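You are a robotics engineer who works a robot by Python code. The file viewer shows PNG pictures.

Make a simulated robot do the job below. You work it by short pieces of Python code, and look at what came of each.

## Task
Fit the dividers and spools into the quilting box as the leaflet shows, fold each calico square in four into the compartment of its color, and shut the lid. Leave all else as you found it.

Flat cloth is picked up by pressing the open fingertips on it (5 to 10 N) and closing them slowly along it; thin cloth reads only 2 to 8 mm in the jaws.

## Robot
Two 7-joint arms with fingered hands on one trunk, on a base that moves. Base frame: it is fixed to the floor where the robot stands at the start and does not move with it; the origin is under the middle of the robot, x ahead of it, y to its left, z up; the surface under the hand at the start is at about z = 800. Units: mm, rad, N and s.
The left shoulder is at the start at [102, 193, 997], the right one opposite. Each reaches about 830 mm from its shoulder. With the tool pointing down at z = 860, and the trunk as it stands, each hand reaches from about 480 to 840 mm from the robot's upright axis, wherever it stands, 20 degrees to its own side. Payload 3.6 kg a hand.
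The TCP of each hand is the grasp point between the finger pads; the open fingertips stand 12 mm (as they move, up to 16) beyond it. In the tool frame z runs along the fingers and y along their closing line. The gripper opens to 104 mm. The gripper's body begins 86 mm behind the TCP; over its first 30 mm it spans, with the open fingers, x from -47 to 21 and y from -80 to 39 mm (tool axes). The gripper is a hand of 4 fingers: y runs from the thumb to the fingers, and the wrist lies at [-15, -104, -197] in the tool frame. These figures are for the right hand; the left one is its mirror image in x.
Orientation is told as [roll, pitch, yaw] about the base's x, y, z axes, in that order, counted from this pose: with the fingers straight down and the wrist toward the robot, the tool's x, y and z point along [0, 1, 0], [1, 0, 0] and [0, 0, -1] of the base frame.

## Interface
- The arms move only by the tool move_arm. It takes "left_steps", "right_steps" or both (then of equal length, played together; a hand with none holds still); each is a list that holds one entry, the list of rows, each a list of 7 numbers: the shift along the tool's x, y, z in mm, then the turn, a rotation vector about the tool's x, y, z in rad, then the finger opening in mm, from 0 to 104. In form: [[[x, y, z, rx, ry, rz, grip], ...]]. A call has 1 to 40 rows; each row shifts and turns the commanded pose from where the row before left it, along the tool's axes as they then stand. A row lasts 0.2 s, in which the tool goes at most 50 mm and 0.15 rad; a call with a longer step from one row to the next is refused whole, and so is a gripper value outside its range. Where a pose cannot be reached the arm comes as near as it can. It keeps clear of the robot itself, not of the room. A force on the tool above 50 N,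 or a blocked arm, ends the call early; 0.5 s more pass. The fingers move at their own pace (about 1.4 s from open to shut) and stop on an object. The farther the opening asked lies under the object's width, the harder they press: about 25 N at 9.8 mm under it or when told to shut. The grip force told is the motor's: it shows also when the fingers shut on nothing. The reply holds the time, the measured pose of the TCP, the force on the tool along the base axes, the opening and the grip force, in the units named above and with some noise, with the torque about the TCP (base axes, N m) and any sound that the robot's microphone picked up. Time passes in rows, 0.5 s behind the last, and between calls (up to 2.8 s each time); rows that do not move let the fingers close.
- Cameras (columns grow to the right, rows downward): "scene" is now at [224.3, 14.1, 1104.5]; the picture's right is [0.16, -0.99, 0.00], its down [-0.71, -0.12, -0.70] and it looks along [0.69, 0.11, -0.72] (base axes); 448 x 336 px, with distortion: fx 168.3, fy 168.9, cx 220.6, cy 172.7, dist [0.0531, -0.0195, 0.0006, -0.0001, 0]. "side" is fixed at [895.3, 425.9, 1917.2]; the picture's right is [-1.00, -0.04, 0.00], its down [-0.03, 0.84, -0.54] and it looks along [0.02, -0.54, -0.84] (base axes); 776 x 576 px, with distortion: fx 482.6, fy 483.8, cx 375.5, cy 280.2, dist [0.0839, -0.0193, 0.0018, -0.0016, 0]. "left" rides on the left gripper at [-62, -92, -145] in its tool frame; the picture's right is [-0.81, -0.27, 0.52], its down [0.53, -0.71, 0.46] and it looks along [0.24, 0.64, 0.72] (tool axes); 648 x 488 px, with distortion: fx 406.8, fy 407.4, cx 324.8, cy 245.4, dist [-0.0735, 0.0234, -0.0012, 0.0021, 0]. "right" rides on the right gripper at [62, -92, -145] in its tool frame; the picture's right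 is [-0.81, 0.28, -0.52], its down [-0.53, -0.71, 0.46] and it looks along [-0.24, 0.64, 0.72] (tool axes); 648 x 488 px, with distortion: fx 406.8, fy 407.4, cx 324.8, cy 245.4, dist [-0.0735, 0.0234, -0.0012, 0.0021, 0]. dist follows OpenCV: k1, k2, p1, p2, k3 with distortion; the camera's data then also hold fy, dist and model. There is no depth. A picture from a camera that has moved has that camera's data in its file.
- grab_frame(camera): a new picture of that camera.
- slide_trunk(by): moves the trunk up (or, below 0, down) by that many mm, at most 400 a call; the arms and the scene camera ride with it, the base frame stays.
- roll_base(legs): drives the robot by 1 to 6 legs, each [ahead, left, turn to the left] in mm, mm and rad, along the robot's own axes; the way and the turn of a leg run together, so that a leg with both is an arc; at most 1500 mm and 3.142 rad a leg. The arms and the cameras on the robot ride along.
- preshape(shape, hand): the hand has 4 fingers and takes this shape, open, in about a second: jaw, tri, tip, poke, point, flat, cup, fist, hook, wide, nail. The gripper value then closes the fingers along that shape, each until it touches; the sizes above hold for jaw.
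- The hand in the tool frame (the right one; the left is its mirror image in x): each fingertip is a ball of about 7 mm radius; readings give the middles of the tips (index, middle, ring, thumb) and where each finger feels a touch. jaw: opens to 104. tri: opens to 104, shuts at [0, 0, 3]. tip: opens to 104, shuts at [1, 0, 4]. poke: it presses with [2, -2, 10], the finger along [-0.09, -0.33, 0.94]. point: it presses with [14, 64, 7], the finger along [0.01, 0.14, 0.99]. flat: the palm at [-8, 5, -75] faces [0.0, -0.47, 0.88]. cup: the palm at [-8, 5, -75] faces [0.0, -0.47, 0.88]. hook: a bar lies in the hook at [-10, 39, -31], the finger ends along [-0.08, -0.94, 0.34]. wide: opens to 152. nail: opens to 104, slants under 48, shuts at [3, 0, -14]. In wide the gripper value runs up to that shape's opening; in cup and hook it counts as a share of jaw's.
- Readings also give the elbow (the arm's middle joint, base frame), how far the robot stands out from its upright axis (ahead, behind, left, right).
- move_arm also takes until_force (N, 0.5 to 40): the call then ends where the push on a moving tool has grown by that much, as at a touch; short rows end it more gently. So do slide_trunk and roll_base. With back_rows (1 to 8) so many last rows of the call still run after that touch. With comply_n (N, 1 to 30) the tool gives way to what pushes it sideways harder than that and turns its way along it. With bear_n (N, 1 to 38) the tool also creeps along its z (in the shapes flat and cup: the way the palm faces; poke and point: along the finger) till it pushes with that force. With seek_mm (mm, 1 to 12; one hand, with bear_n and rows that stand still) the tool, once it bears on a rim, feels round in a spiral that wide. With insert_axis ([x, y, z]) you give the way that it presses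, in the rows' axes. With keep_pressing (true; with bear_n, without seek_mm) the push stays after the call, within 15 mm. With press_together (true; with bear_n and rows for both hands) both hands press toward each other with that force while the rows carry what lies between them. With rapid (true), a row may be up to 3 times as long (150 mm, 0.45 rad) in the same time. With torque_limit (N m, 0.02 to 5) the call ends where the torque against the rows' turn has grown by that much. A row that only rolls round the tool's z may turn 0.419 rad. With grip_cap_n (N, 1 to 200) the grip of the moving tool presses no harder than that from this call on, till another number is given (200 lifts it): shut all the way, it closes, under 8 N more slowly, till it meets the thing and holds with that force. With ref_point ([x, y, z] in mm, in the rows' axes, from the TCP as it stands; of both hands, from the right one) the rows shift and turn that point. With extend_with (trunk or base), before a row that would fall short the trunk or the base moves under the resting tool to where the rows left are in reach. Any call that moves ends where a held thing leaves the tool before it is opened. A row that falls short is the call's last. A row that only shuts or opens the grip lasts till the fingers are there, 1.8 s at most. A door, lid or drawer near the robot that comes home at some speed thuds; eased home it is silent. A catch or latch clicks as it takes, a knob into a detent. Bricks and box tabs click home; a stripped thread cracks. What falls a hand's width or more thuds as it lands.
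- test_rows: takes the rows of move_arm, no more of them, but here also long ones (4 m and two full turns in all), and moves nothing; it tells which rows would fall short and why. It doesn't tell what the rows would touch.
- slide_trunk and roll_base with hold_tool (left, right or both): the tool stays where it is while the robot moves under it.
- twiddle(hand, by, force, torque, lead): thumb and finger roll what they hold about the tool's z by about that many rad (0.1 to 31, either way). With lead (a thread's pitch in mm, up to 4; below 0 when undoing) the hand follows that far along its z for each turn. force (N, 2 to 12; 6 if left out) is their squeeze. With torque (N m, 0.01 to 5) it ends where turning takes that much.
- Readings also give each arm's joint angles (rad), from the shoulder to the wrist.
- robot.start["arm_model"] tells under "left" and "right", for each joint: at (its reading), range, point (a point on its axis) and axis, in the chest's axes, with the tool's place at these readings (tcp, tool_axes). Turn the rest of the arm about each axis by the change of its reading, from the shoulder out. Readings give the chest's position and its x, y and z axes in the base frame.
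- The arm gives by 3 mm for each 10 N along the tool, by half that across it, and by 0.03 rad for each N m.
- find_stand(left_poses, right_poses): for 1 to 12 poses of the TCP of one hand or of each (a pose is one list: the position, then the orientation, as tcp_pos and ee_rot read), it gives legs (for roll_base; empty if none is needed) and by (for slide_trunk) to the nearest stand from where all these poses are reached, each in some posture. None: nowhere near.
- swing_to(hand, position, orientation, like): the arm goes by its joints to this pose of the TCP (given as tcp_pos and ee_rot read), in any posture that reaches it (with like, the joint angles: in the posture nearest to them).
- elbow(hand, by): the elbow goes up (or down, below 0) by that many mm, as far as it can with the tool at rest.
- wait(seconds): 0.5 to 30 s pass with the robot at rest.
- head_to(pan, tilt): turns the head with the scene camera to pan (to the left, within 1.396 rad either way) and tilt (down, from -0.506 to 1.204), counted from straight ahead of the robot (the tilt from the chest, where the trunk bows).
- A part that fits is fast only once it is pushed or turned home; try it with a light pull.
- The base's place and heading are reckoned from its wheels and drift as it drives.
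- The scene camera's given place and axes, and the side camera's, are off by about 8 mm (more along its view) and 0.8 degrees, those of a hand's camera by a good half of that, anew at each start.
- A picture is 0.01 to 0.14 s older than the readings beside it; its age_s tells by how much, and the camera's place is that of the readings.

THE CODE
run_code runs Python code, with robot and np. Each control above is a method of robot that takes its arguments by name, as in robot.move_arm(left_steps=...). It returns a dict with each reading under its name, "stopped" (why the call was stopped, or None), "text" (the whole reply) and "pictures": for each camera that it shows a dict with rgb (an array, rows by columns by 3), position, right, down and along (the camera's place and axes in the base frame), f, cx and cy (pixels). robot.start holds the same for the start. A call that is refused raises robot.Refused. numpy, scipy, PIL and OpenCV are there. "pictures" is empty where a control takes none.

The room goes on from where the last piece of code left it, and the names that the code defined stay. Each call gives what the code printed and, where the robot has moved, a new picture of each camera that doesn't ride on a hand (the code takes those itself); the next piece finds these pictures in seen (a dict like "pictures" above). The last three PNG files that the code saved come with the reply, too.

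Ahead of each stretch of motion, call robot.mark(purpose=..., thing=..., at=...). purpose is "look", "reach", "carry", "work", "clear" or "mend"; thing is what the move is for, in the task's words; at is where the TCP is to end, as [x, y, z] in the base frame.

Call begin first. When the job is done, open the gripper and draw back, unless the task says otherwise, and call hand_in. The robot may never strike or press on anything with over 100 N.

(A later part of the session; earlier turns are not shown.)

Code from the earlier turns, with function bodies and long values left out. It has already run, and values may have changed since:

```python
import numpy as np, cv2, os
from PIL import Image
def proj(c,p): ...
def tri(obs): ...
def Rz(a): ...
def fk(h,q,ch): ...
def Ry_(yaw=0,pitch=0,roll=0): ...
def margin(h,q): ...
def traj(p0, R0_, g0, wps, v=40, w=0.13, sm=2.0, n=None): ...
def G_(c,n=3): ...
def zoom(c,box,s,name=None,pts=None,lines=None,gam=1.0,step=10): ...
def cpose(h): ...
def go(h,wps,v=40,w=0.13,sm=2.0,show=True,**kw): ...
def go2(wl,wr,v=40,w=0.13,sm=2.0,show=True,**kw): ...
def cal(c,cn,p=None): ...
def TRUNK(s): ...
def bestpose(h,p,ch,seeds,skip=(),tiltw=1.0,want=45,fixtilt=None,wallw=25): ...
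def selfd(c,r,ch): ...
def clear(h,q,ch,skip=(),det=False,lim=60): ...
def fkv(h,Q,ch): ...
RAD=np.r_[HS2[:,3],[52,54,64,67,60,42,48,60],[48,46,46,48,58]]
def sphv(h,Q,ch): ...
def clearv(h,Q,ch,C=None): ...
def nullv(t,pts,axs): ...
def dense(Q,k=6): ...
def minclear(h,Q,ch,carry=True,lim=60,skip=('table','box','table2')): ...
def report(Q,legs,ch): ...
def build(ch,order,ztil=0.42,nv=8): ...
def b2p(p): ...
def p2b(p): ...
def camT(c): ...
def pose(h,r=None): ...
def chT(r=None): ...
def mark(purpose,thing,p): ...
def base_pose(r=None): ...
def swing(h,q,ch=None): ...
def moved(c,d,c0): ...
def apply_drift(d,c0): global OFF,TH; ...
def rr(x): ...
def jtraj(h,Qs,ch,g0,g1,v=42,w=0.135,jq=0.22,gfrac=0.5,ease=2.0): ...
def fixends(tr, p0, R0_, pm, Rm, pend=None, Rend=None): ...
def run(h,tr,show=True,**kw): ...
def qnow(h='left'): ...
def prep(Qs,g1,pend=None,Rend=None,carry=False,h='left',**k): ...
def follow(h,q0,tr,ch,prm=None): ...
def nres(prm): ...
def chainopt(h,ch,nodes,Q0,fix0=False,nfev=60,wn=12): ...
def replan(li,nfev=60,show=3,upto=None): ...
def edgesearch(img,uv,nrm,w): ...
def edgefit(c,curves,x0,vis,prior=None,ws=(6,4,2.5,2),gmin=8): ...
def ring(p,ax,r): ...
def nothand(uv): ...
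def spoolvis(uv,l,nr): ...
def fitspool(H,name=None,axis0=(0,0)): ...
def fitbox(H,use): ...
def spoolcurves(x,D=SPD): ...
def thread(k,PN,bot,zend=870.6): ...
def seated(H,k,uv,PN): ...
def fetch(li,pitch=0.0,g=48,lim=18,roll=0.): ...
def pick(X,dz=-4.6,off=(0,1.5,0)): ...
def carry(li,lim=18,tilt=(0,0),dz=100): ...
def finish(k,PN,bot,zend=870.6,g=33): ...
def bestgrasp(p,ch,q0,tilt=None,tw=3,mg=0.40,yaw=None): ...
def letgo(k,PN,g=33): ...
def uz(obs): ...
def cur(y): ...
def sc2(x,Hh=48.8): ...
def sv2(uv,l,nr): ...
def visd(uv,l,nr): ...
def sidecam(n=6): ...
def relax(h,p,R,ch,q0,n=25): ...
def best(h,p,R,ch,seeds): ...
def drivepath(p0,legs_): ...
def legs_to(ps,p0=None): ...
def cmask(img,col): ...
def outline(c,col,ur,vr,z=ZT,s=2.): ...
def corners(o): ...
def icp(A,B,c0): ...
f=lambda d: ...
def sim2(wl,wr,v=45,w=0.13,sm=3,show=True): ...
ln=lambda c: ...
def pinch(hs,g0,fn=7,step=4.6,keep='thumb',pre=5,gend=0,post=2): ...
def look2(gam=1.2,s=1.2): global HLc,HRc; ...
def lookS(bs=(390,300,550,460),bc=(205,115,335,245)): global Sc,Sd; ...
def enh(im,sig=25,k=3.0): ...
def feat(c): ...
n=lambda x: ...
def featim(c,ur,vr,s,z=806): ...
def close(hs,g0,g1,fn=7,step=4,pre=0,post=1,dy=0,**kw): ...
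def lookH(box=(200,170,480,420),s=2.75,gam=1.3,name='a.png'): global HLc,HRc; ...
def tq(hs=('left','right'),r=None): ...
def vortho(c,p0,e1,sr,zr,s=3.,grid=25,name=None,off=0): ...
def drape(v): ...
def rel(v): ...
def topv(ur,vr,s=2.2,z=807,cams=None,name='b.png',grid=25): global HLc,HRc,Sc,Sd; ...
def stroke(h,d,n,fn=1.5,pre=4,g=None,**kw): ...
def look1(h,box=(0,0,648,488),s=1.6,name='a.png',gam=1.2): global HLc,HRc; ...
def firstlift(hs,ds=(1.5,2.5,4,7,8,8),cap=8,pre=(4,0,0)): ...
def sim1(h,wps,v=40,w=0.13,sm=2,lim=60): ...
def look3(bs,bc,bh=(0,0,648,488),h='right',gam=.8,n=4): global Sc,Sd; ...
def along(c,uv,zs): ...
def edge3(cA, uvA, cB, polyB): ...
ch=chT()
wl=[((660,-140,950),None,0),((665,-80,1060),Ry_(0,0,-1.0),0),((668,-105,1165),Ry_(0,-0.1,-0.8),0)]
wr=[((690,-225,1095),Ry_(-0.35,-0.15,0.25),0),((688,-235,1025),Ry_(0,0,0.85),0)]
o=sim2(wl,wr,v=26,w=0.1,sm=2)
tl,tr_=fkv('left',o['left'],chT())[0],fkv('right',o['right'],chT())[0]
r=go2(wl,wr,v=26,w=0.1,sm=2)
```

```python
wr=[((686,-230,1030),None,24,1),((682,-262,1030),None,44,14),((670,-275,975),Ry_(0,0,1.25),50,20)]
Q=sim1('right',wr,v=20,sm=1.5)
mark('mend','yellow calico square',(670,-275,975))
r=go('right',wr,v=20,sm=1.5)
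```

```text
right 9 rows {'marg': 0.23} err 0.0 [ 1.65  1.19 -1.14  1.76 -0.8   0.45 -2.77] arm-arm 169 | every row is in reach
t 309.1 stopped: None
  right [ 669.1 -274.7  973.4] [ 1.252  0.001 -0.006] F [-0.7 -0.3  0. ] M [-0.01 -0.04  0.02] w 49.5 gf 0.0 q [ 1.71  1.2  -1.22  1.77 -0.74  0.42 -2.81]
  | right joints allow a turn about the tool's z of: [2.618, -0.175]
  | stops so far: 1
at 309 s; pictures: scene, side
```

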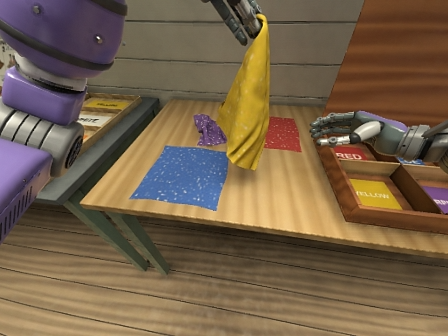

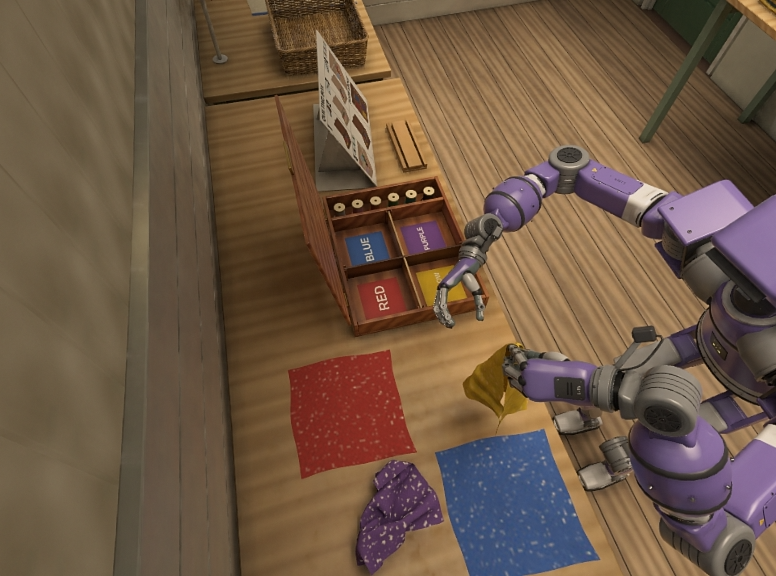

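```python
look2();look3((400,260,600,460),(170,0,370,200),h=None)
```

```text
at 312 s; pictures: a.png, b.png
```

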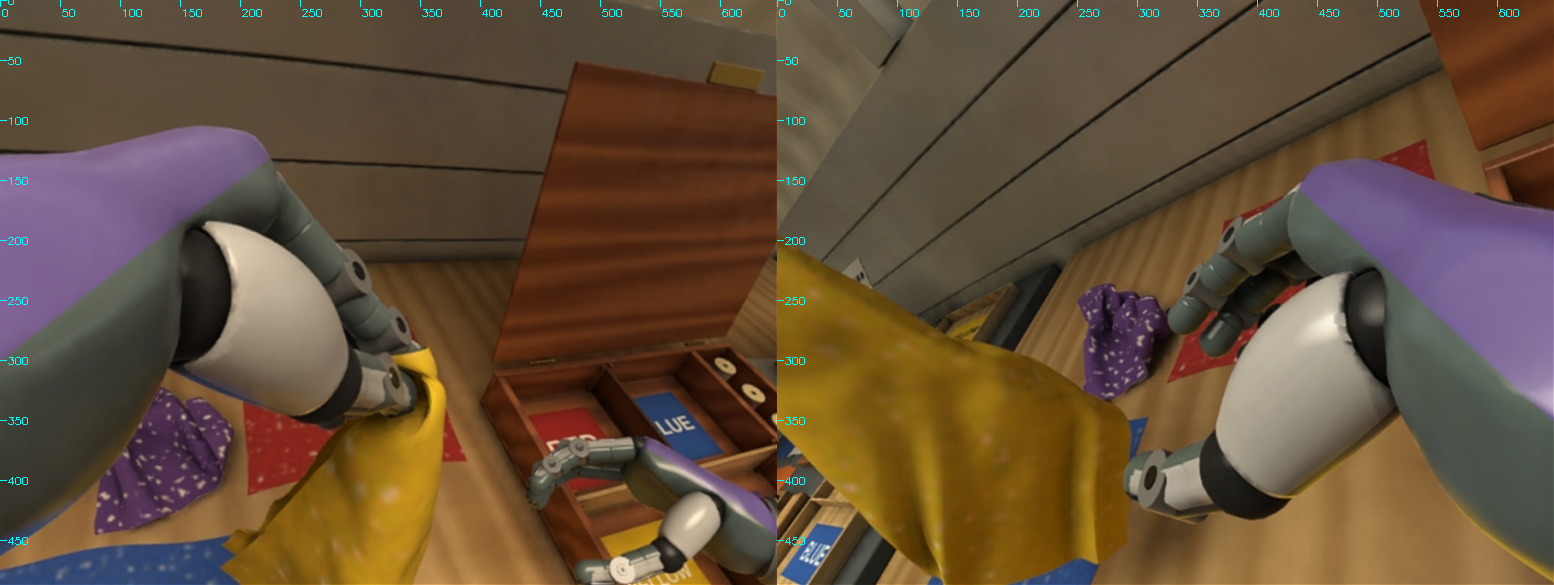

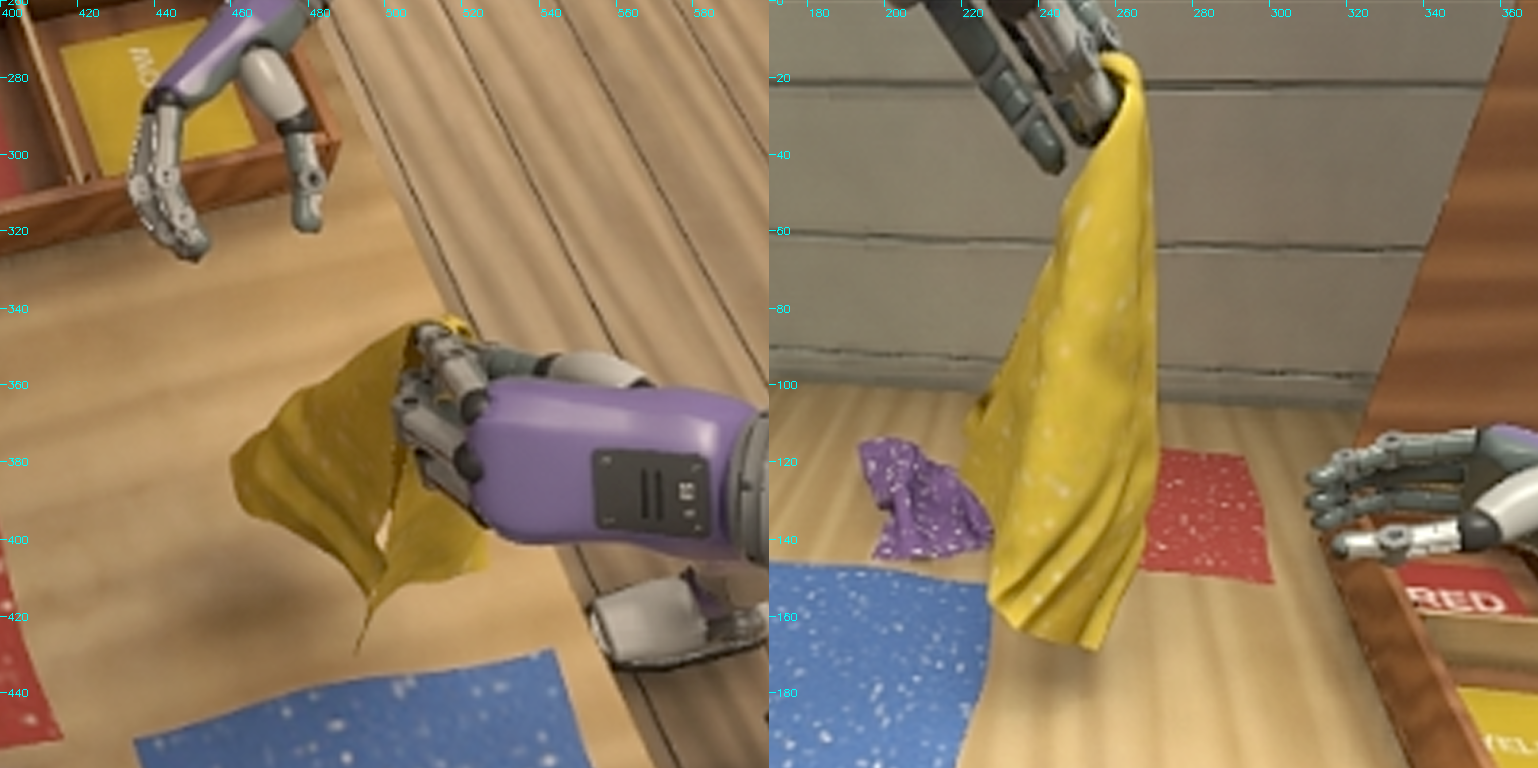

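```python
Sd=sidecam(12);Sc=cal(G_('scene',12),'scene');HLc=cal(G_('left',4),'left');HRc=cal(G_('right',4),'right')
a=zoom(Sd,(450,335,540,440),7.6,gam=.6,step=10);b=zoom(Sc,(205,75,285,180),7.6,gam=.7,step=10)
Image.fromarray(np.concatenate([a,b],1)).save('a.png')
a=zoom(HLc,(160,270,400,488),3.2,gam=.7,step=20);b=zoom(HRc,(60,270,320,488),3.2,gam=.6,step=20)
Image.fromarray(np.concatenate([a,b],1)).save('b.png')
```

```text
at 312 s; pictures: a.png, b.png
```

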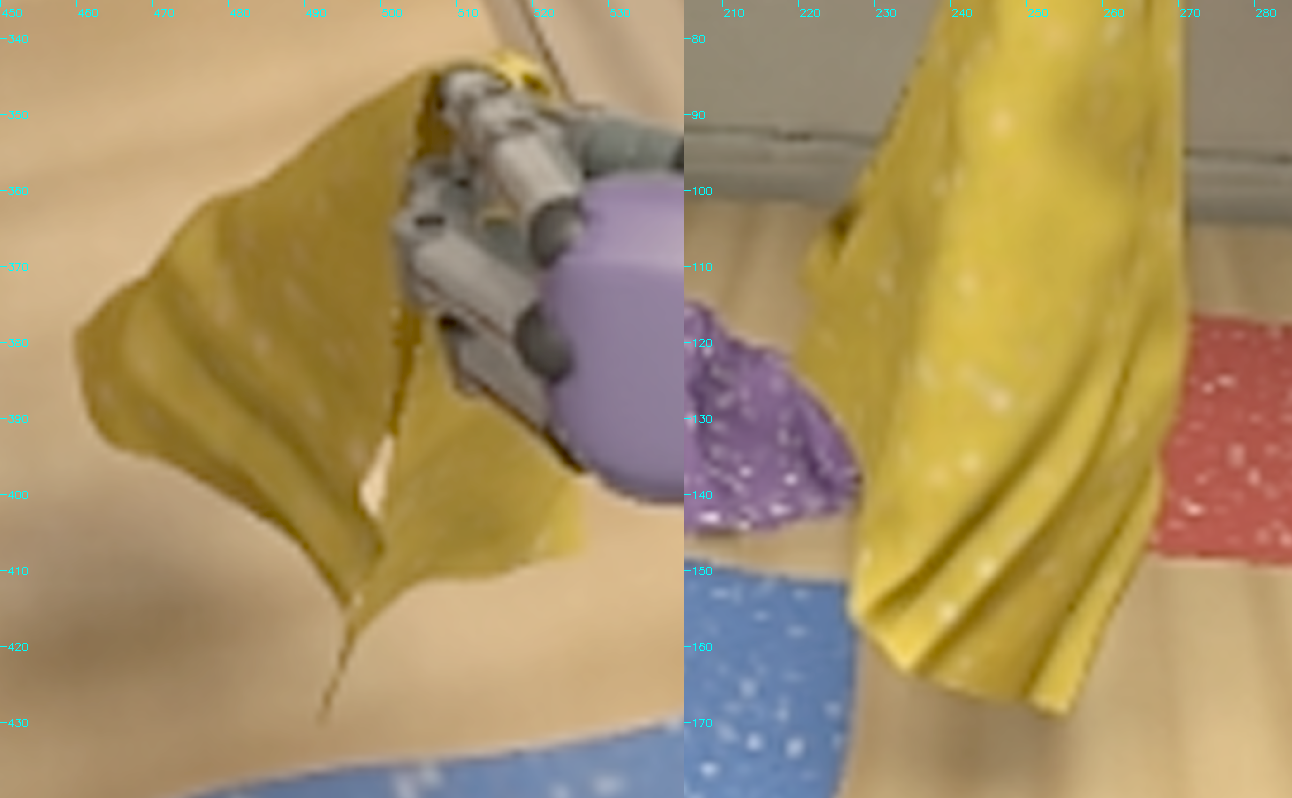

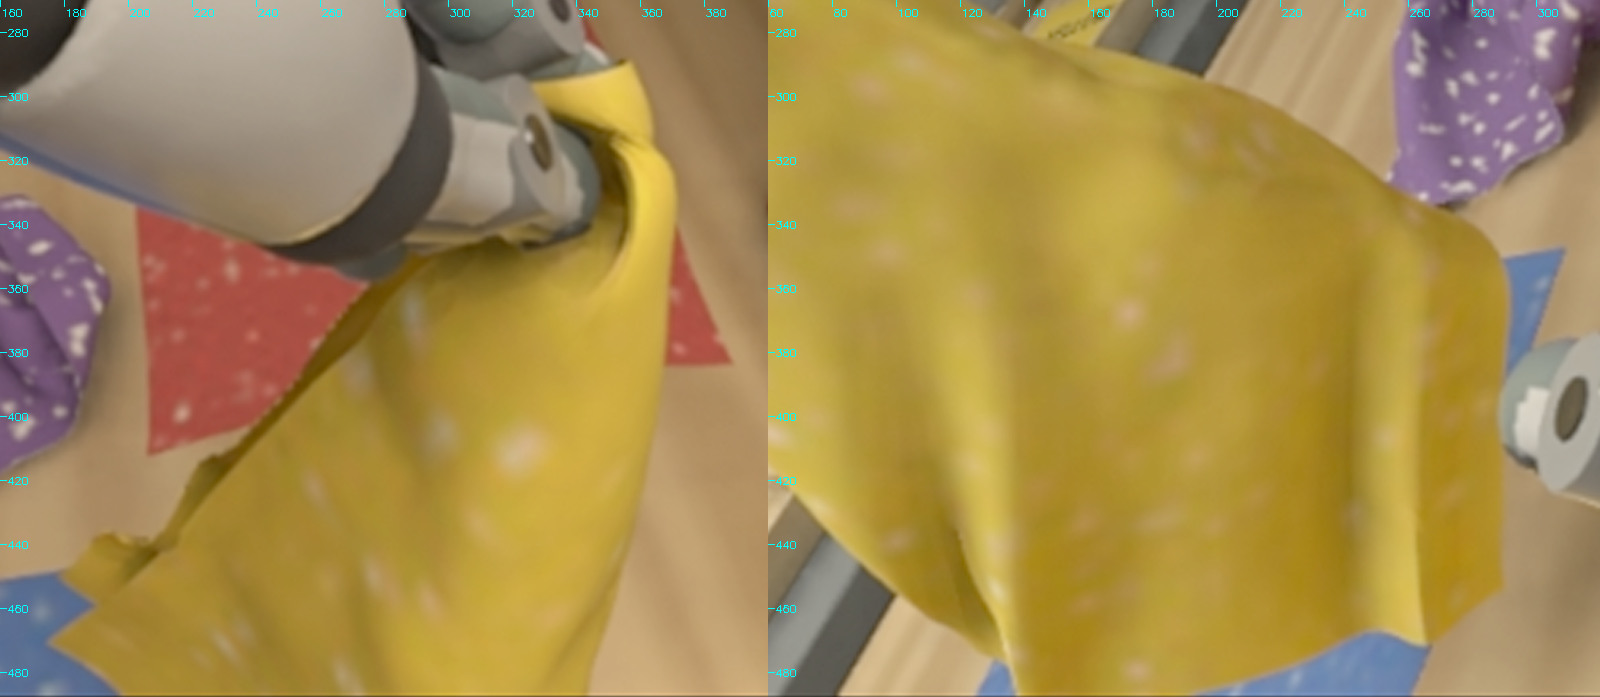

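```python
N2,rs=tri([(HLc,[(175,470.5)]),(Sd,[(492.5,429.5)])]);print('N2',N2.round(0),rs,proj(Sc,N2[None]).round(1),np.linalg.norm(N2-pose('left')[0]))
F1,rs=tri([(HLc,[(178.5,450)]),(Sd,[(496,414)])]);print('F1',F1.round(0),rs,proj(Sc,F1[None]).round(1),np.linalg.norm(F1-pose('left')[0]))
F2,rs=tri([(HRc,[(290,455)]),(Sc,[(255,169)])]);print('F2',F2.round(0),rs,proj(Sd,F2[None]).round(1),np.linalg.norm(F2-pose('left')[0]))
ch=chT();pl,Rl=cpose('left')
for psi in (1.2,1.57,2.0,2.4,2.8,-2.0,-2.6,-3.14):
    for ro in (-0.8,-0.4,0):
        for P in ((668,-105,1165),(740,-60,1165)):
            R=Rz(psi)@Ry_(0,-0.1,ro);t_=traj(pl,Rl,0,[(np.array(P),Rz(psi/2)@Ry_(0,-0.1,(ro-.8)/2),0),(None,R,0)],w=0.15,sm=0.5)
            Q,e=follow('left',qnow(),t_,ch)
            if e<2: print(psi,ro,P,minclear('left',Q,ch,False,40),Q[-1].round(1))
```

```text
N2 [695. -36. 973.] [1.5 1.5] [[218.7 121.9]] 202.56509055294586
F1 [ 690.  -45. 1020.] [6.8 6.8] [[221.9 105.2]] 155.58314581195648
F2 [ 650. -147.  859.] [0. 0.] [[483.7 391.4]] 307.39284287181613
1.2 -0.8 (668, -105, 1165) {'self': (15, 8, 13), 'marg': 0.04} [ 2.7  0.2 -1.5  1.7  1.1 -2.   2.7]
1.2 -0.8 (740, -60, 1165) {'marg': 0.02} [ 2.4  0.3 -1.2  1.6  0.7 -2.   2.3]
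1.2 -0.4 (668, -105, 1165) {'marg': 0.03} [ 2.8  0.1 -1.7  1.3  1.4 -2.   2.3]
1.2 -0.4 (740, -60, 1165) {'marg': 0.03} [ 2.6  0.1 -1.5  1.1  1.1 -2.   2. ]
1.2 0 (668, -105, 1165) {'self': (-28, 10, 18), 'marg': 0.01} [ 2.9 -0.3 -2.1  0.7  1.8 -2.   1.8]
1.57 -0.8 (668, -105, 1165) {'self': (12, 9, 14), 'marg': 0.01} [ 2.9 -0.  -1.8  1.4  1.4 -2.   2.9]
1.57 -0.8 (740, -60, 1165) {'marg': 0.02} [ 2.7  0.1 -1.7  1.2  1.1 -2.   2.7]
1.57 -0.4 (668, -105, 1165) {'self': (-11, 11, 18), 'marg': 0.0} [ 2.9 -0.2 -2.   1.   1.7 -2.   2.5]
1.57 -0.4 (740, -60, 1165) {'self': (1, 11, 18), 'marg': 0.02} [ 2.7 -0.2 -1.9  0.6  1.3 -2.   2.2]
2.0 -0.8 (740, -60, 1165) {'self': (-28, 13, 18), 'marg': 0.0} [ 2.7 -0.4 -2.3  0.5  1.5 -2.   2.6]
at 312 s; pictures: none, as the robot has not moved
```

```python
IDX=[i for i in range(len(RAD)) if i not in (9,10)]
def armarm(ql,qr,ch):
    A,B=sphv('left',np.atleast_2d(ql),ch)[0],sphv('right',np.atleast_2d(qr),ch)[0]
    dd=np.linalg.norm(A[:,IDX,None]-B[:,None,IDX],axis=3)-RAD[IDX][None,:,None]-RAD[IDX][None,None,:]
    i=np.unravel_index(dd.argmin(),dd.shape);return round(dd.min()),IDX[i[1]],IDX[i[2]]
def pairpose(c,psi,half,roll=0.,toe=0.,pitch=0.):
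    c=np.array(c,float);e=Rz(psi)@np.array([0,1.,0])
    return (c+e*half,Rz(psi)@Ry_(-toe,pitch,-roll)),(c-e*half,Rz(psi)@Ry_(toe,pitch,roll))
QL0=np.array([1.58,0.38,-1.05,1.76,0.49,-1.53,0.96]);QR0=np.array([1.75,0.92,-1.3,1.99,-2.44,1.34,-1.95])
def evalpair(c,psi,half,roll,toe,ch,show=True):
    o=[];ms=[]
    for h,q0,(p,R) in zip(('left','right'),(QL0,QR0),pairpose(c,psi,half,roll,toe)):
        p0,R0_=fk(h,q0,ch)[:2];t_=traj(p0,R0_,0,[(p,R,0)],sm=0.5);t_+=t_[-1:]*3;Q,e=follow(h,q0,t_,ch);o.append(Q[-1]);ms.append((round(float(margin(h,Q[-1])),2),round(float(np.linalg.norm(fk(h,Q[-1],ch)[0]-p))),int(clearv(h,Q[-1:],ch)['self'].min())))
    if show: print(c,psi,half,roll,toe,ms,armarm(o[0],o[1],ch))
    return o
ch=chT()
for psi in (0,-0.8,-1.2,-1.57):
    evalpair((660,-200,815),psi,102,0,0,ch)
    for ro,toe in ((0.3,0),(0.2,0.2),(0.4,0)): evalpair((660,-200,815),psi,42,ro,toe,ch)
```

```text
(660, -200, 815) 0 102 0 0 [(0.37, 0, 176), (0.5, 0, 229)] (24, 7, 7)
(660, -200, 815) 0 42 0.3 0 [(0.56, 0, 185), (0.57, 0, 236)] (-5, 7, 7)
(660, -200, 815) 0 42 0.2 0.2 [(0.6, 0, 188), (0.63, 0, 238)] (2, 7, 7)
(660, -200, 815) 0 42 0.4 0 [(0.65, 0, 192), (0.59, 0, 248)] (27, 7, 7)
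(660, -200, 815) -0.8 102 0 0 [(0.71, 0, 231), (0.21, 0, 150)] (24, 7, 7)
(660, -200, 815) -0.8 42 0.3 0 [(0.67, 0, 236), (0.32, 0, 160)] (-5, 7, 7)
(660, -200, 815) -0.8 42 0.2 0.2 [(0.65, 0, 225), (0.35, 0, 164)] (2, 7, 7)
(660, -200, 815) -0.8 42 0.4 0 [(0.66, 0, 235), (0.27, 0, 161)] (27, 7, 7)
(660, -200, 815) -1.2 102 0 0 [(0.49, 0, 181), (0.32, 0, 119)] (24, 7, 7)
(660, -200, 815) -1.2 42 0.3 0 [(0.47, 0, 185), (0.26, 0, 139)] (-5, 7, 7)
(660, -200, 815) -1.2 42 0.2 0.2 [(0.43, 0, 171), (0.24, 0, 146)] (2, 7, 7)
(660, -200, 815) -1.2 42 0.4 0 [(0.4, 0, 167), (0.24, 0, 139)] (27, 7, 7)
(660, -200, 815) -1.57 102 0 0 [(0.29, 19, 131), (0.37, 0, 111)] (-9, 15, 11)
(660, -200, 815) -1.57 42 0.3 0 [(0.27, 17, 125), (0.33, 0, 124)] (-28, 7, 7)
(660, -200, 815) -1.57 42 0.2 0.2 [(0.22, 18, 110), (0.32, 0, 129)] (-23, 7, 7)
(660, -200, 815) -1.57 42 0.4 0 [(0.27, 29, 129), (0.34, 0, 118)] (-13, 14, 7)
at 312 s; pictures: none, as the robot has not moved
```

```python
ch=chT();pl,Rl=cpose('left');pr,Rr=cpose('right');out=[]
for psi in (1.4,1.7,2.0):
    for ro in (-0.8,-1.1,-1.4):
      for pt in (-0.1,0.3,0.6):
        for P in ((740,-60,1150),(780,-110,1150),(740,20,1150)):
            R=Rz(psi)@Ry_(0,pt,ro);t_=traj(pl,Rl,0,[(np.array(P),R,0)],w=0.15,sm=0.5);t_+=t_[-1:]*2
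            Q,e=follow('left',qnow(),t_,ch)
            if e<1 and margin('left',Q[-1])>0.1: print(psi,ro,pt,P,minclear('left',Q,ch,False,40),Q[-1].round(1))
for yaw in (0.3,0,-0.3):
  for pt in (-1.4,-1.0):
    for tw in (1.57,-1.57):
        R=Ry_(yaw,pt)@Rz(tw);t_=traj(pr,Rr,0,[(np.array([680,-60,960.]),R,0)],w=0.15,sm=0.5);t_+=t_[-1:]*2
        Q,e=follow('right',qnow('right'),t_,ch);print('R',yaw,pt,tw,R[:,1].round(1),round(e),minclear('right',Q,ch,False,40),Q[-1].round(1))
```

```text
1.4 -0.8 -0.1 (740, -60, 1150) {'marg': 0.02} [ 2.7  0.2 -1.7  1.4  1.  -1.9  2.7]
1.4 -0.8 -0.1 (780, -110, 1150) {'marg': 0.05} [ 2.5 -0.  -1.5  1.1  0.8 -1.9  2.5]
1.4 -0.8 -0.1 (740, 20, 1150) {'marg': 0.02} [ 2.6  0.4 -1.6  1.6  1.  -1.9  2.6]
1.4 -0.8 0.3 (740, -60, 1150) {'marg': 0.09} [ 2.6  0.3 -1.5  1.4  1.1 -1.8  2.8]
1.4 -0.8 0.3 (780, -110, 1150) {'marg': 0.13} [ 2.5  0.1 -1.4  1.1  1.  -1.8  2.6]
1.4 -0.8 0.3 (740, 20, 1150) {'marg': 0.11} [ 2.6  0.5 -1.4  1.6  1.1 -1.8  2.7]
1.4 -0.8 0.6 (740, -60, 1150) {'marg': 0.15} [ 2.4  0.4 -1.2  1.5  1.2 -1.8  2.8]
1.4 -0.8 0.6 (780, -110, 1150) {'marg': 0.19} [ 2.4  0.2 -1.1  1.2  1.  -1.8  2.7]
1.4 -0.8 0.6 (740, 20, 1150) {'marg': 0.17} [ 2.4  0.6 -1.2  1.5  1.2 -1.8  2.7]
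1.4 -1.4 -0.1 (740, -60, 1150) {'marg': 0.09} [ 1.7  0.1 -0.8  1.8 -0.6 -1.9  2.2]
1.4 -1.4 -0.1 (780, -110, 1150) {'marg': 0.2} [ 1.8 -0.  -0.9  1.5 -0.5 -1.8  2.3]
1.4 -1.4 -0.1 (740, 20, 1150) {'marg': 0.15} [ 1.7  0.3 -0.7  2.  -0.4 -1.8  2.2]
1.4 -1.4 0.3 (780, -110, 1150) {'marg': 0.12} [ 1.9 -0.1 -0.8  1.5 -0.3 -1.9  2.6]
1.4 -1.4 0.6 (780, -110, 1150) {'marg': 0.11} [ 1.8 -0.1 -0.6  1.5 -0.3 -1.9  2.7]
1.7 -0.8 0.3 (780, -110, 1150) {'self': (36, 14, 18), 'marg': 0.08} [ 2.6 -0.1 -1.5  0.8  1.  -1.9  2.8]
1.7 -1.4 -0.1 (740, -60, 1150) {'self': (37, 6, 11), 'marg': 0.07} [ 1.6 -0.2 -0.6  1.5 -1.1 -1.8  2.1]
1.7 -1.4 -0.1 (740, 20, 1150) {'marg': 0.04} [ 1.6 -0.1 -0.6  1.7 -1.  -1.8  2. ]
R 0.3 -1.4 1.57 [ 0.3 -1.   0. ] 170 {'marg': 0.47} [ 2.   1.  -1.6  1.8 -1.  -0.  -2.2]
R 0.3 -1.4 -1.57 [-0.3  1.   0. ] 32 {'marg': 0.01} [ 2.5  0.6 -2.   2.  -2.8  0.4 -3. ]
R 0.3 -1.0 1.57 [ 0.3 -1.   0. ] 39 {'marg': 0.0} [ 2.5 -0.  -2.   1.8 -2.2  1.7  0.3]
R 0.3 -1.0 -1.57 [-0.3  1.   0. ] 377 {'marg': 0.03} [ 2.6  0.5 -2.2  1.9 -2.7  0.1 -2.8]
R 0 -1.4 1.57 [ 0. -1.  0.] 142 {'box': (29, 8, 14), 'marg': 0.18} [ 2.3  0.6 -2.   1.9  0.2 -1.1 -2.8]
R 0 -1.4 -1.57 [0. 1. 0.] 28 {'marg': 0.01} [ 2.4  0.5 -1.9  2.1 -2.9  0.9 -2.9]
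R 0 -1.0 1.57 [ 0. -1.  0.] 103 {'self': (11, 13, 18), 'marg': 0.0} [ 2.6 -0.3 -2.1  1.5 -1.9  1.8  0.4]
R 0 -1.0 -1.57 [0. 1. 0.] 0 {'marg': 0.04} [ 2.5  0.5 -2.   2.  -2.7  0.6 -2.7]
R -0.3 -1.4 1.57 [-0.3 -1.   0. ] 252 {'marg': 0.51} [ 2.   1.2 -1.7  1.8 -1.7  0.  -1.6]
R -0.3 -1.4 -1.57 [0.3 1.  0. ] 88 {'marg': 0.02} [ 2.5  0.3 -1.9  2.1 -2.8  1.3 -2.7]
R -0.3 -1.0 1.57 [-0.3 -1.   0. ] 31 {'self': (8, 13, 18), 'marg': 0.01} [ 2.5 -0.4 -2.1  1.2 -1.8  1.9  0.4]
R -0.3 -1.0 -1.57 [0.3 1.  0. ] 0 {'marg': 0.23} [ 2.5  0.3 -1.9  2.  -2.6  1.  -2.6]
at 312 s; pictures: none, as the robot has not moved
```

```python
ch=chT();pl,Rl=cpose('left')
for psi in (0,-0.5,-1.0,-1.4):
    for ro in (0,0.3):
      for pt in (-0.2,-0.5):
        for P in ((640,-100,1140),):
            R=Rz(psi)@Ry_(0,pt,ro);t_=traj(pl,Rl,0,[(np.array(P),R,0)],w=0.13,sm=0.5);t_+=t_[-1:]*2
            Q,e=follow('left',qnow(),t_,ch)
            print(psi,ro,pt,round(e),minclear('left',Q,ch,False,40),Q[-1].round(1))
```

```text
0 0 -0.2 0 {'marg': 0.22} [ 2.6  0.4 -1.3  1.8  1.2 -1.7  1.3]
0 0 -0.5 0 {'self': (-1, 9, 11), 'marg': 0.22} [ 2.5  0.5 -1.3  2.   0.9 -1.7  1.4]
0 0.3 -0.2 0 {'self': (31, 10, 13), 'marg': 0.18} [ 2.7  0.3 -1.5  1.6  1.2 -1.8  1.2]
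0 0.3 -0.5 0 {'self': (-4, 11, 13), 'marg': 0.16} [ 2.7  0.3 -1.6  1.9  1.  -1.8  1.4]
-0.5 0 -0.2 0 {'marg': 0.35} [ 2.2  0.5 -0.9  1.8  1.2 -1.6  0.7]
-0.5 0 -0.5 0 {'marg': 0.46} [ 2.   0.5 -0.8  2.   0.9 -1.5  0.8]
-0.5 0.3 -0.2 0 {'marg': 0.32} [ 2.5  0.4 -1.2  1.8  1.1 -1.6  0.7]
-0.5 0.3 -0.5 0 {'self': (10, 11, 11), 'marg': 0.36} [ 2.3  0.5 -1.   2.1  0.8 -1.6  0.8]
-1.0 0 -0.2 0 {'marg': 0.4} [ 2.1  0.4 -0.7  1.6  1.4 -1.6  0.1]
-1.0 0 -0.5 0 {'marg': 0.52} [ 1.9  0.5 -0.6  1.8  1.4 -1.3  0.1]
-1.0 0.3 -0.2 0 {'marg': 0.43} [ 2.2  0.4 -0.8  1.8  1.2 -1.6  0.1]
-1.0 0.3 -0.5 0 {'marg': 0.51} [ 2.   0.6 -0.7  2.   1.1 -1.3  0.2]
-1.4 0 -0.2 0 {'marg': 0.33} [ 2.1  0.4 -0.7  1.3  1.7 -1.6 -0.4]
-1.4 0 -0.5 0 {'marg': 0.52} [ 1.9  0.4 -0.5  1.5  1.7 -1.5 -0.4]
-1.4 0.3 -0.2 0 {'marg': 0.45} [ 2.1  0.4 -0.7  1.6  1.5 -1.6 -0.3]
-1.4 0.3 -0.5 0 {'marg': 0.53} [ 1.9  0.5 -0.5  1.8  1.5 -1.3 -0.3]
at 312 s; pictures: none, as the robot has not moved
```

```python
wl=[((650,-95,1160),Rz(-1.3)@Ry_(0,-0.3,0.3),0)]
Q=sim1('left',wl,w=0.12)
mark('mend','yellow calico square',(650,-95,1160))
r=go('left',wl,w=0.12)
```

```text
left 15 rows {'marg': 0.5} err 0.0 [ 2.09  0.45 -0.64  1.64  1.44 -1.49 -0.25] arm-arm 238 | every row is in reach
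t 315.3 stopped: None
  left [ 650.6  -96.  1157.2] [ 0.294 -0.304 -1.292] F [ 0.4 -0.7 -0.8] M [-0.03  0.02  0.04] w 0.1 gf 9.3 q [ 2.08  0.46 -0.65  1.65  1.44 -1.48 -0.24]
  | left joints allow a turn about the tool's z of: [1.571, -3.665]
  | stops so far: 1
at 315 s; pictures: scene, side
```

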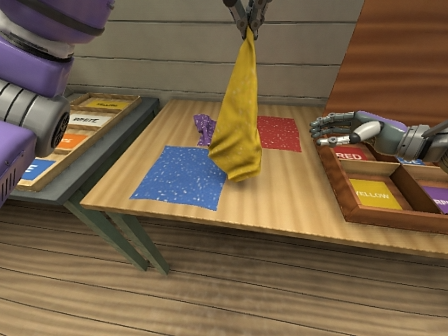

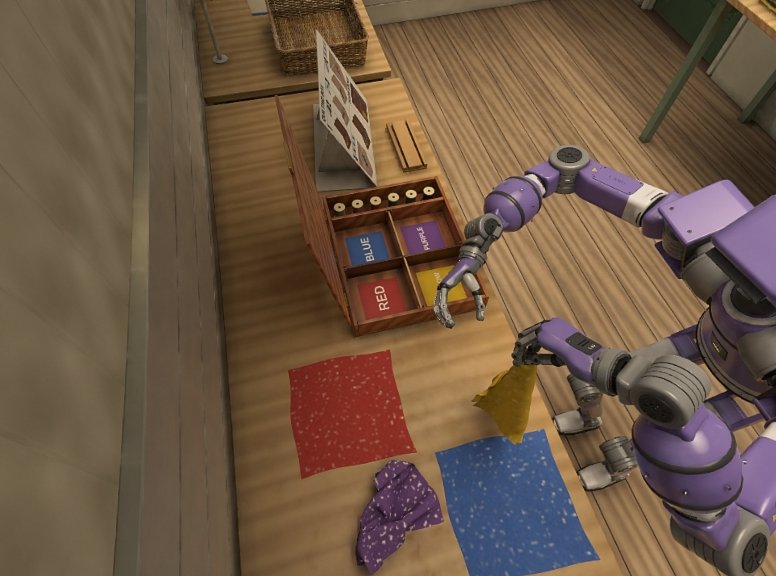

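```python
look2();look3((410,290,570,450),(180,0,370,190),h=None,gam=.7)
```

```text
at 318 s; pictures: a.png, b.png
```

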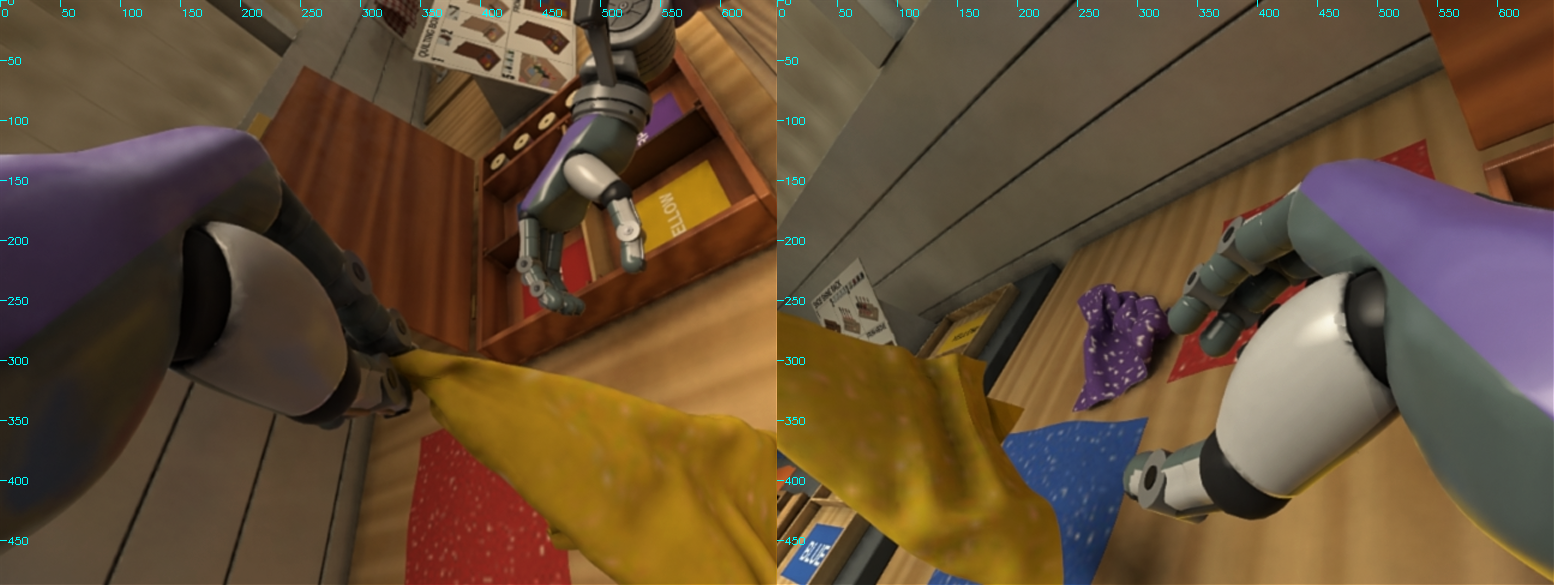

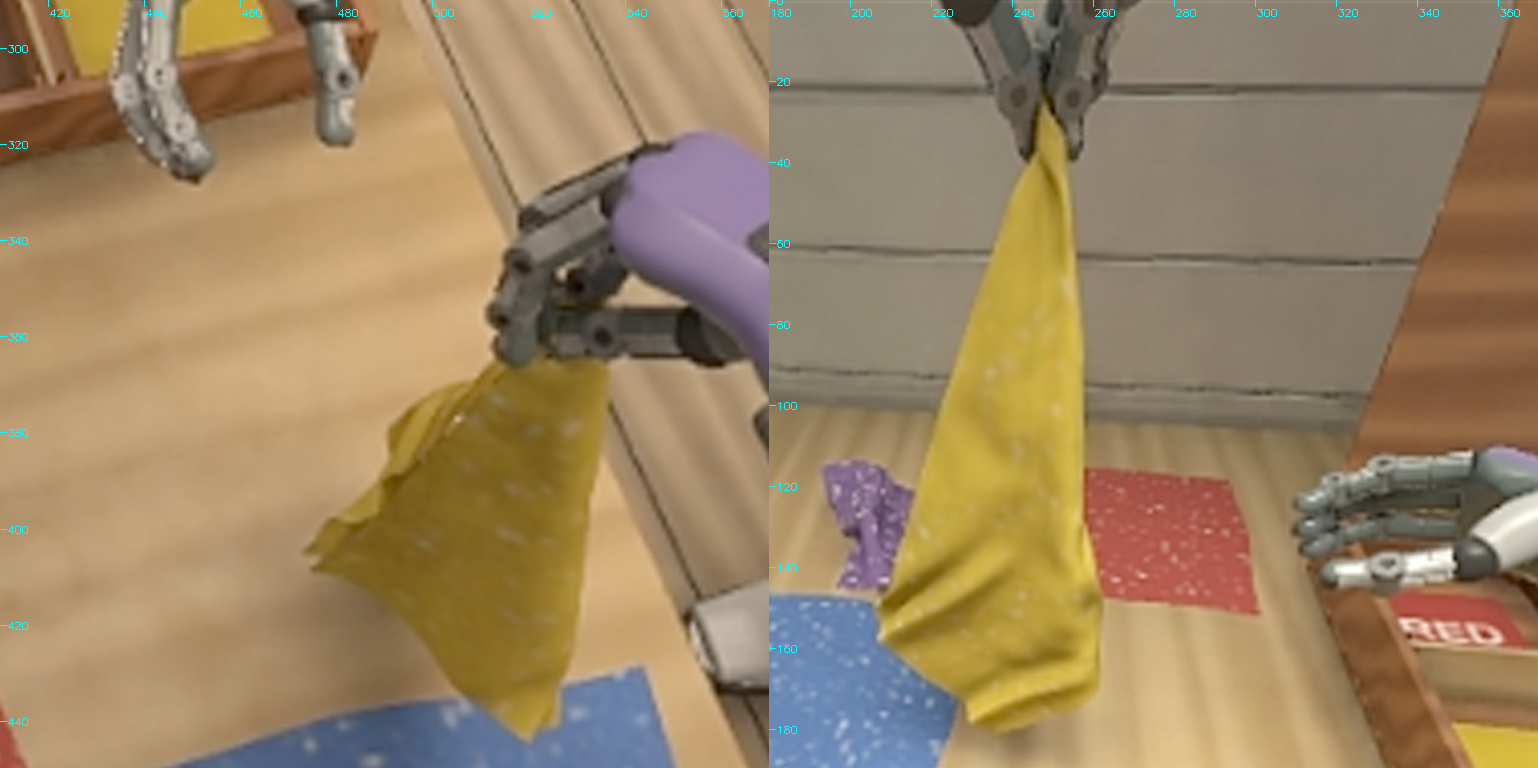

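```python
wl=[((630,-85,1160),Rz(-2.75)@Ry_(0,-0.3,0.3),0)]
Q=sim1('left',wl,w=0.12)
if margin('left',Q[-1])>0.1:
    mark('mend','yellow calico square',(630,-85,1160))
    r=go('left',wl,w=0.12)
```

```text
left 15 rows {'marg': 0.01} err 29.2 [ 2.52  0.25 -1.47  0.72  2.7  -1.99 -1.81] arm-arm 238 | left hand would fall short: row 12, 13, 14 (row 12: joint 6 at its end (1 is at the shoulder); short by 1.0 mm and 0.052 rad; no clear posture reaches the last pose from here; it does with the base 100.0 mm ahead and 0.0 to the left; it does with the tool turned by [-0.035, -0.471, 0.209] rad about the base axes; with extend_with the robot looks for a place from which the rows are in reach)
at 318 s; pictures: scene, side
```

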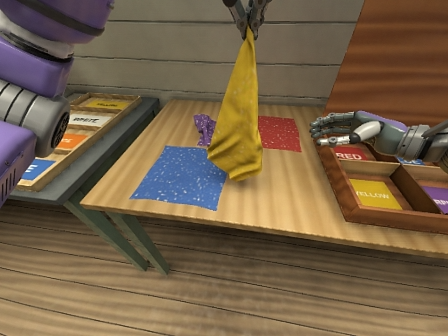

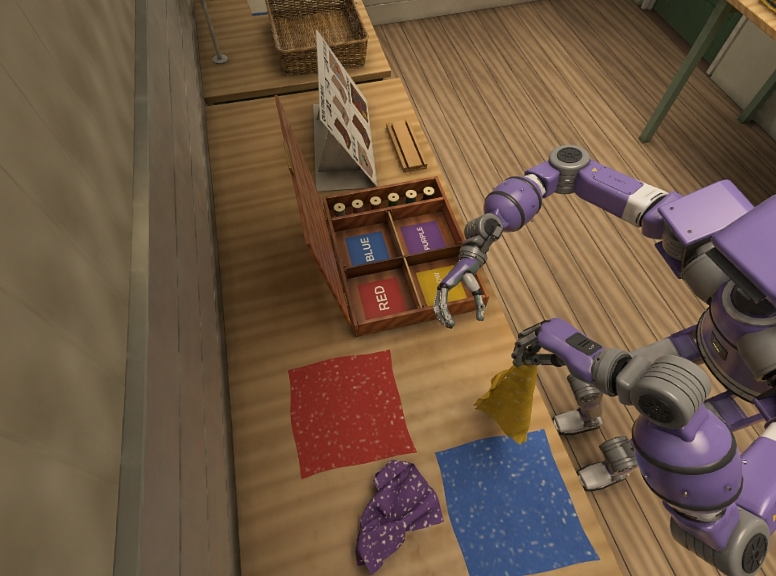

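```python
look2();look3((410,290,570,450),(180,0,370,190),h=None,gam=.7)
```

```text
at 318 s; pictures: a.png, b.png
```

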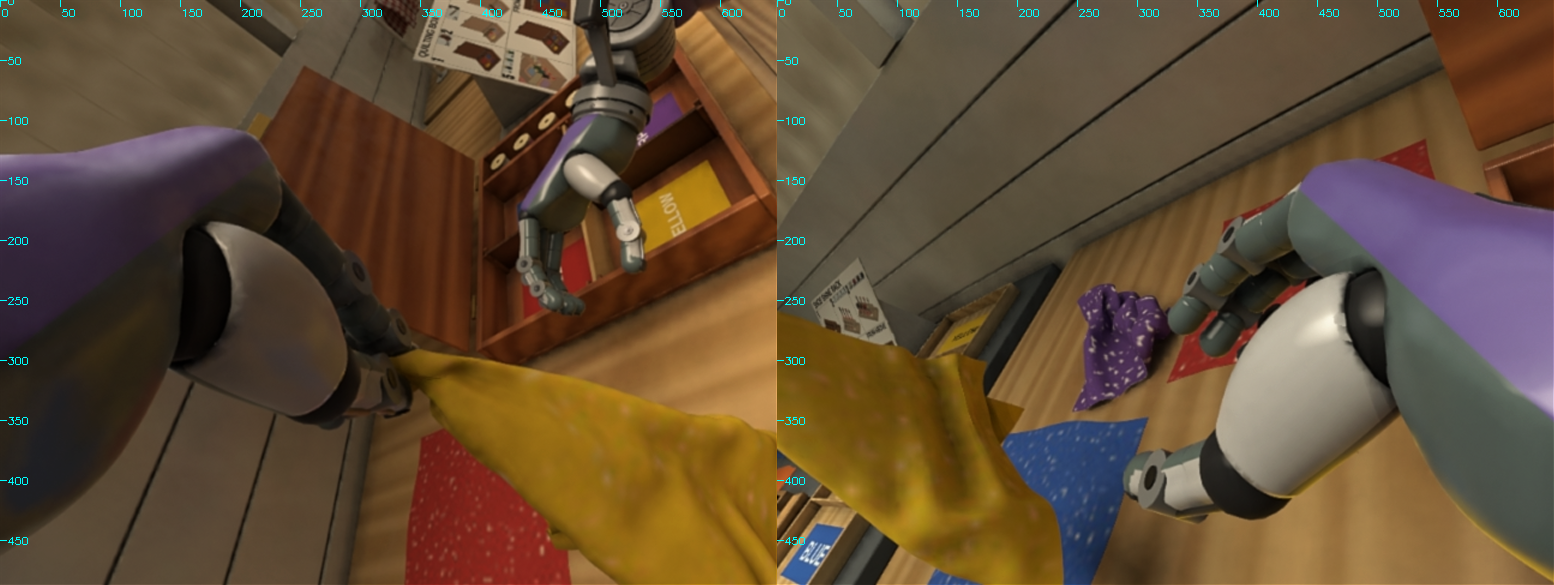

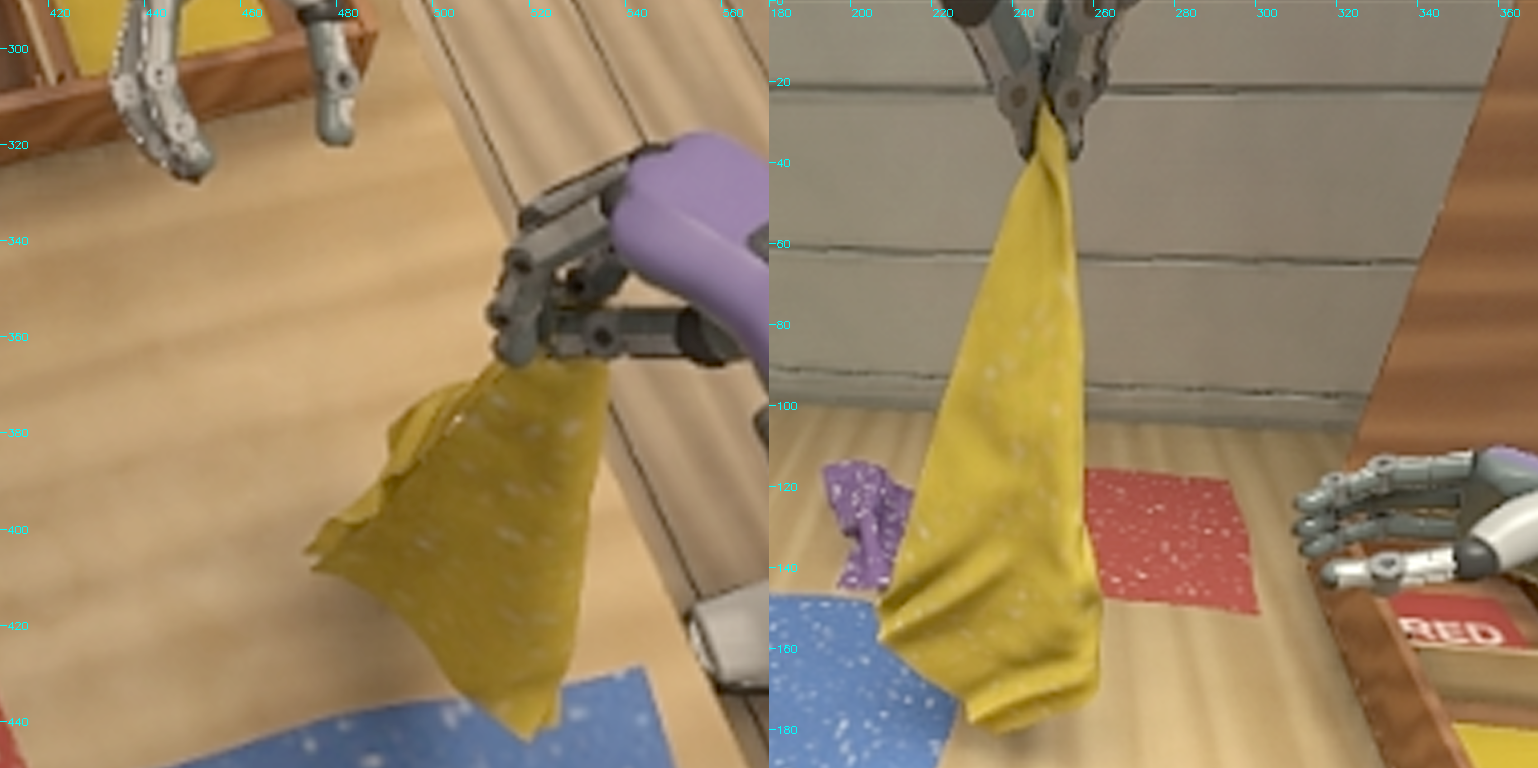

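```python
ch=chT();pl,Rl=cpose('left')
for psi in (-2.5,-2.8):
  for lean in (0,-0.3,-0.6):
    for P in ((630,-85,1140),(580,-85,1140),(600,-40,1140)):
        R=Ry_(0,lean)@Rz(psi)@Ry_(0,-0.3,0.3);t_=traj(pl,Rl,0,[(np.array(P),R,0)],w=0.13,sm=0.5);t_+=t_[-1:]*2
        Q,e=follow('left',qnow(),t_,ch)
        print(psi,lean,P,round(e),minclear('left',Q,ch,False,40),Q[-1].round(1),R[:,2].round(2))
```

```text
-2.5 0 (630, -85, 1140) 39 {'marg': 0.04} [ 1.7  0.2 -0.7  0.6 -0.2  2.  -1.5] [-0.41 -0.05  0.91]
-2.5 0 (580, -85, 1140) 0 {'table': (38, 18, 15), 'marg': 0.18} [ 1.6  0.2 -0.7  1.1 -0.2  1.8 -1.5] [-0.41 -0.05  0.91]
-2.5 0 (600, -40, 1140) 0 {'marg': 0.1} [ 1.6  0.3 -0.7  1.  -0.1  1.9 -1.4] [-0.41 -0.05  0.91]
-2.5 -0.3 (630, -85, 1140) 154 {'marg': 0.06} [ 2.2  0.  -1.9  0.3  2.8 -2.   0.7] [-0.66 -0.05  0.75]
-2.5 -0.3 (580, -85, 1140) 108 {'marg': 0.01} [ 1.7  0.2 -0.7  0.9  2.8 -2.   1.5] [-0.66 -0.05  0.75]
-2.5 -0.3 (600, -40, 1140) 135 {'marg': 0.02} [ 2.3  0.1 -1.8  0.2  2.7 -2.   0.7] [-0.66 -0.05  0.75]
-2.5 -0.6 (630, -85, 1140) 67 {'marg': 0.03} [ 2.1  0.1 -1.1  0.5  2.8 -1.9  1.1] [-0.85 -0.05  0.52]
-2.5 -0.6 (580, -85, 1140) 122 {'marg': 0.01} [ 2.2 -0.  -1.4  0.3  2.8 -2.   0.8] [-0.85 -0.05  0.52]
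-2.5 -0.6 (600, -40, 1140) 99 {'marg': 0.01} [ 2.1  0.1 -1.2  0.4  2.8 -2.   0.9] [-0.85 -0.05  0.52]
-2.8 0 (630, -85, 1140) 0 {'marg': 0.21} [ 1.6  0.2 -0.6  1.  -0.3  1.6 -1.6] [-0.37 -0.17  0.91]
-2.8 0 (580, -85, 1140) 0 {'table': (37, 20, 15), 'marg': 0.13} [ 1.4  0.3 -0.5  1.3 -0.3  1.5 -1.5] [-0.37 -0.17  0.91]
-2.8 0 (600, -40, 1140) 0 {'marg': 0.16} [ 1.5  0.4 -0.6  1.2 -0.2  1.6 -1.5] [-0.37 -0.17  0.91]
-2.8 -0.3 (630, -85, 1140) 104 {'marg': 0.0} [ 1.8  0.1 -0.5  0.6  2.6 -2.   1.4] [-0.63 -0.17  0.76]
-2.8 -0.3 (580, -85, 1140) 55 {'marg': 0.01} [ 1.6  0.2 -0.4  1.1  2.6 -1.8  1.5] [-0.63 -0.17  0.76]
-2.8 -0.3 (600, -40, 1140) 93 {'marg': 0.03} [ 1.6  0.2 -0.4  0.9  2.6 -1.9  1.5] [-0.63 -0.17  0.76]
-2.8 -0.6 (630, -85, 1140) 65 {'marg': 0.01} [ 2.1  0.1 -1.3  0.3  2.9 -2.   0.8] [-0.82 -0.17  0.54]
-2.8 -0.6 (580, -85, 1140) 26 {'marg': 0.01} [ 1.8  0.2 -0.6  0.9  2.6 -1.9  1.2] [-0.82 -0.17  0.54]
-2.8 -0.6 (600, -40, 1140) 69 {'marg': 0.01} [ 1.9  0.3 -0.8  0.8  2.8 -2.   1.1] [-0.82 -0.17  0.54]
at 318 s; pictures: none, as the robot has not moved
```

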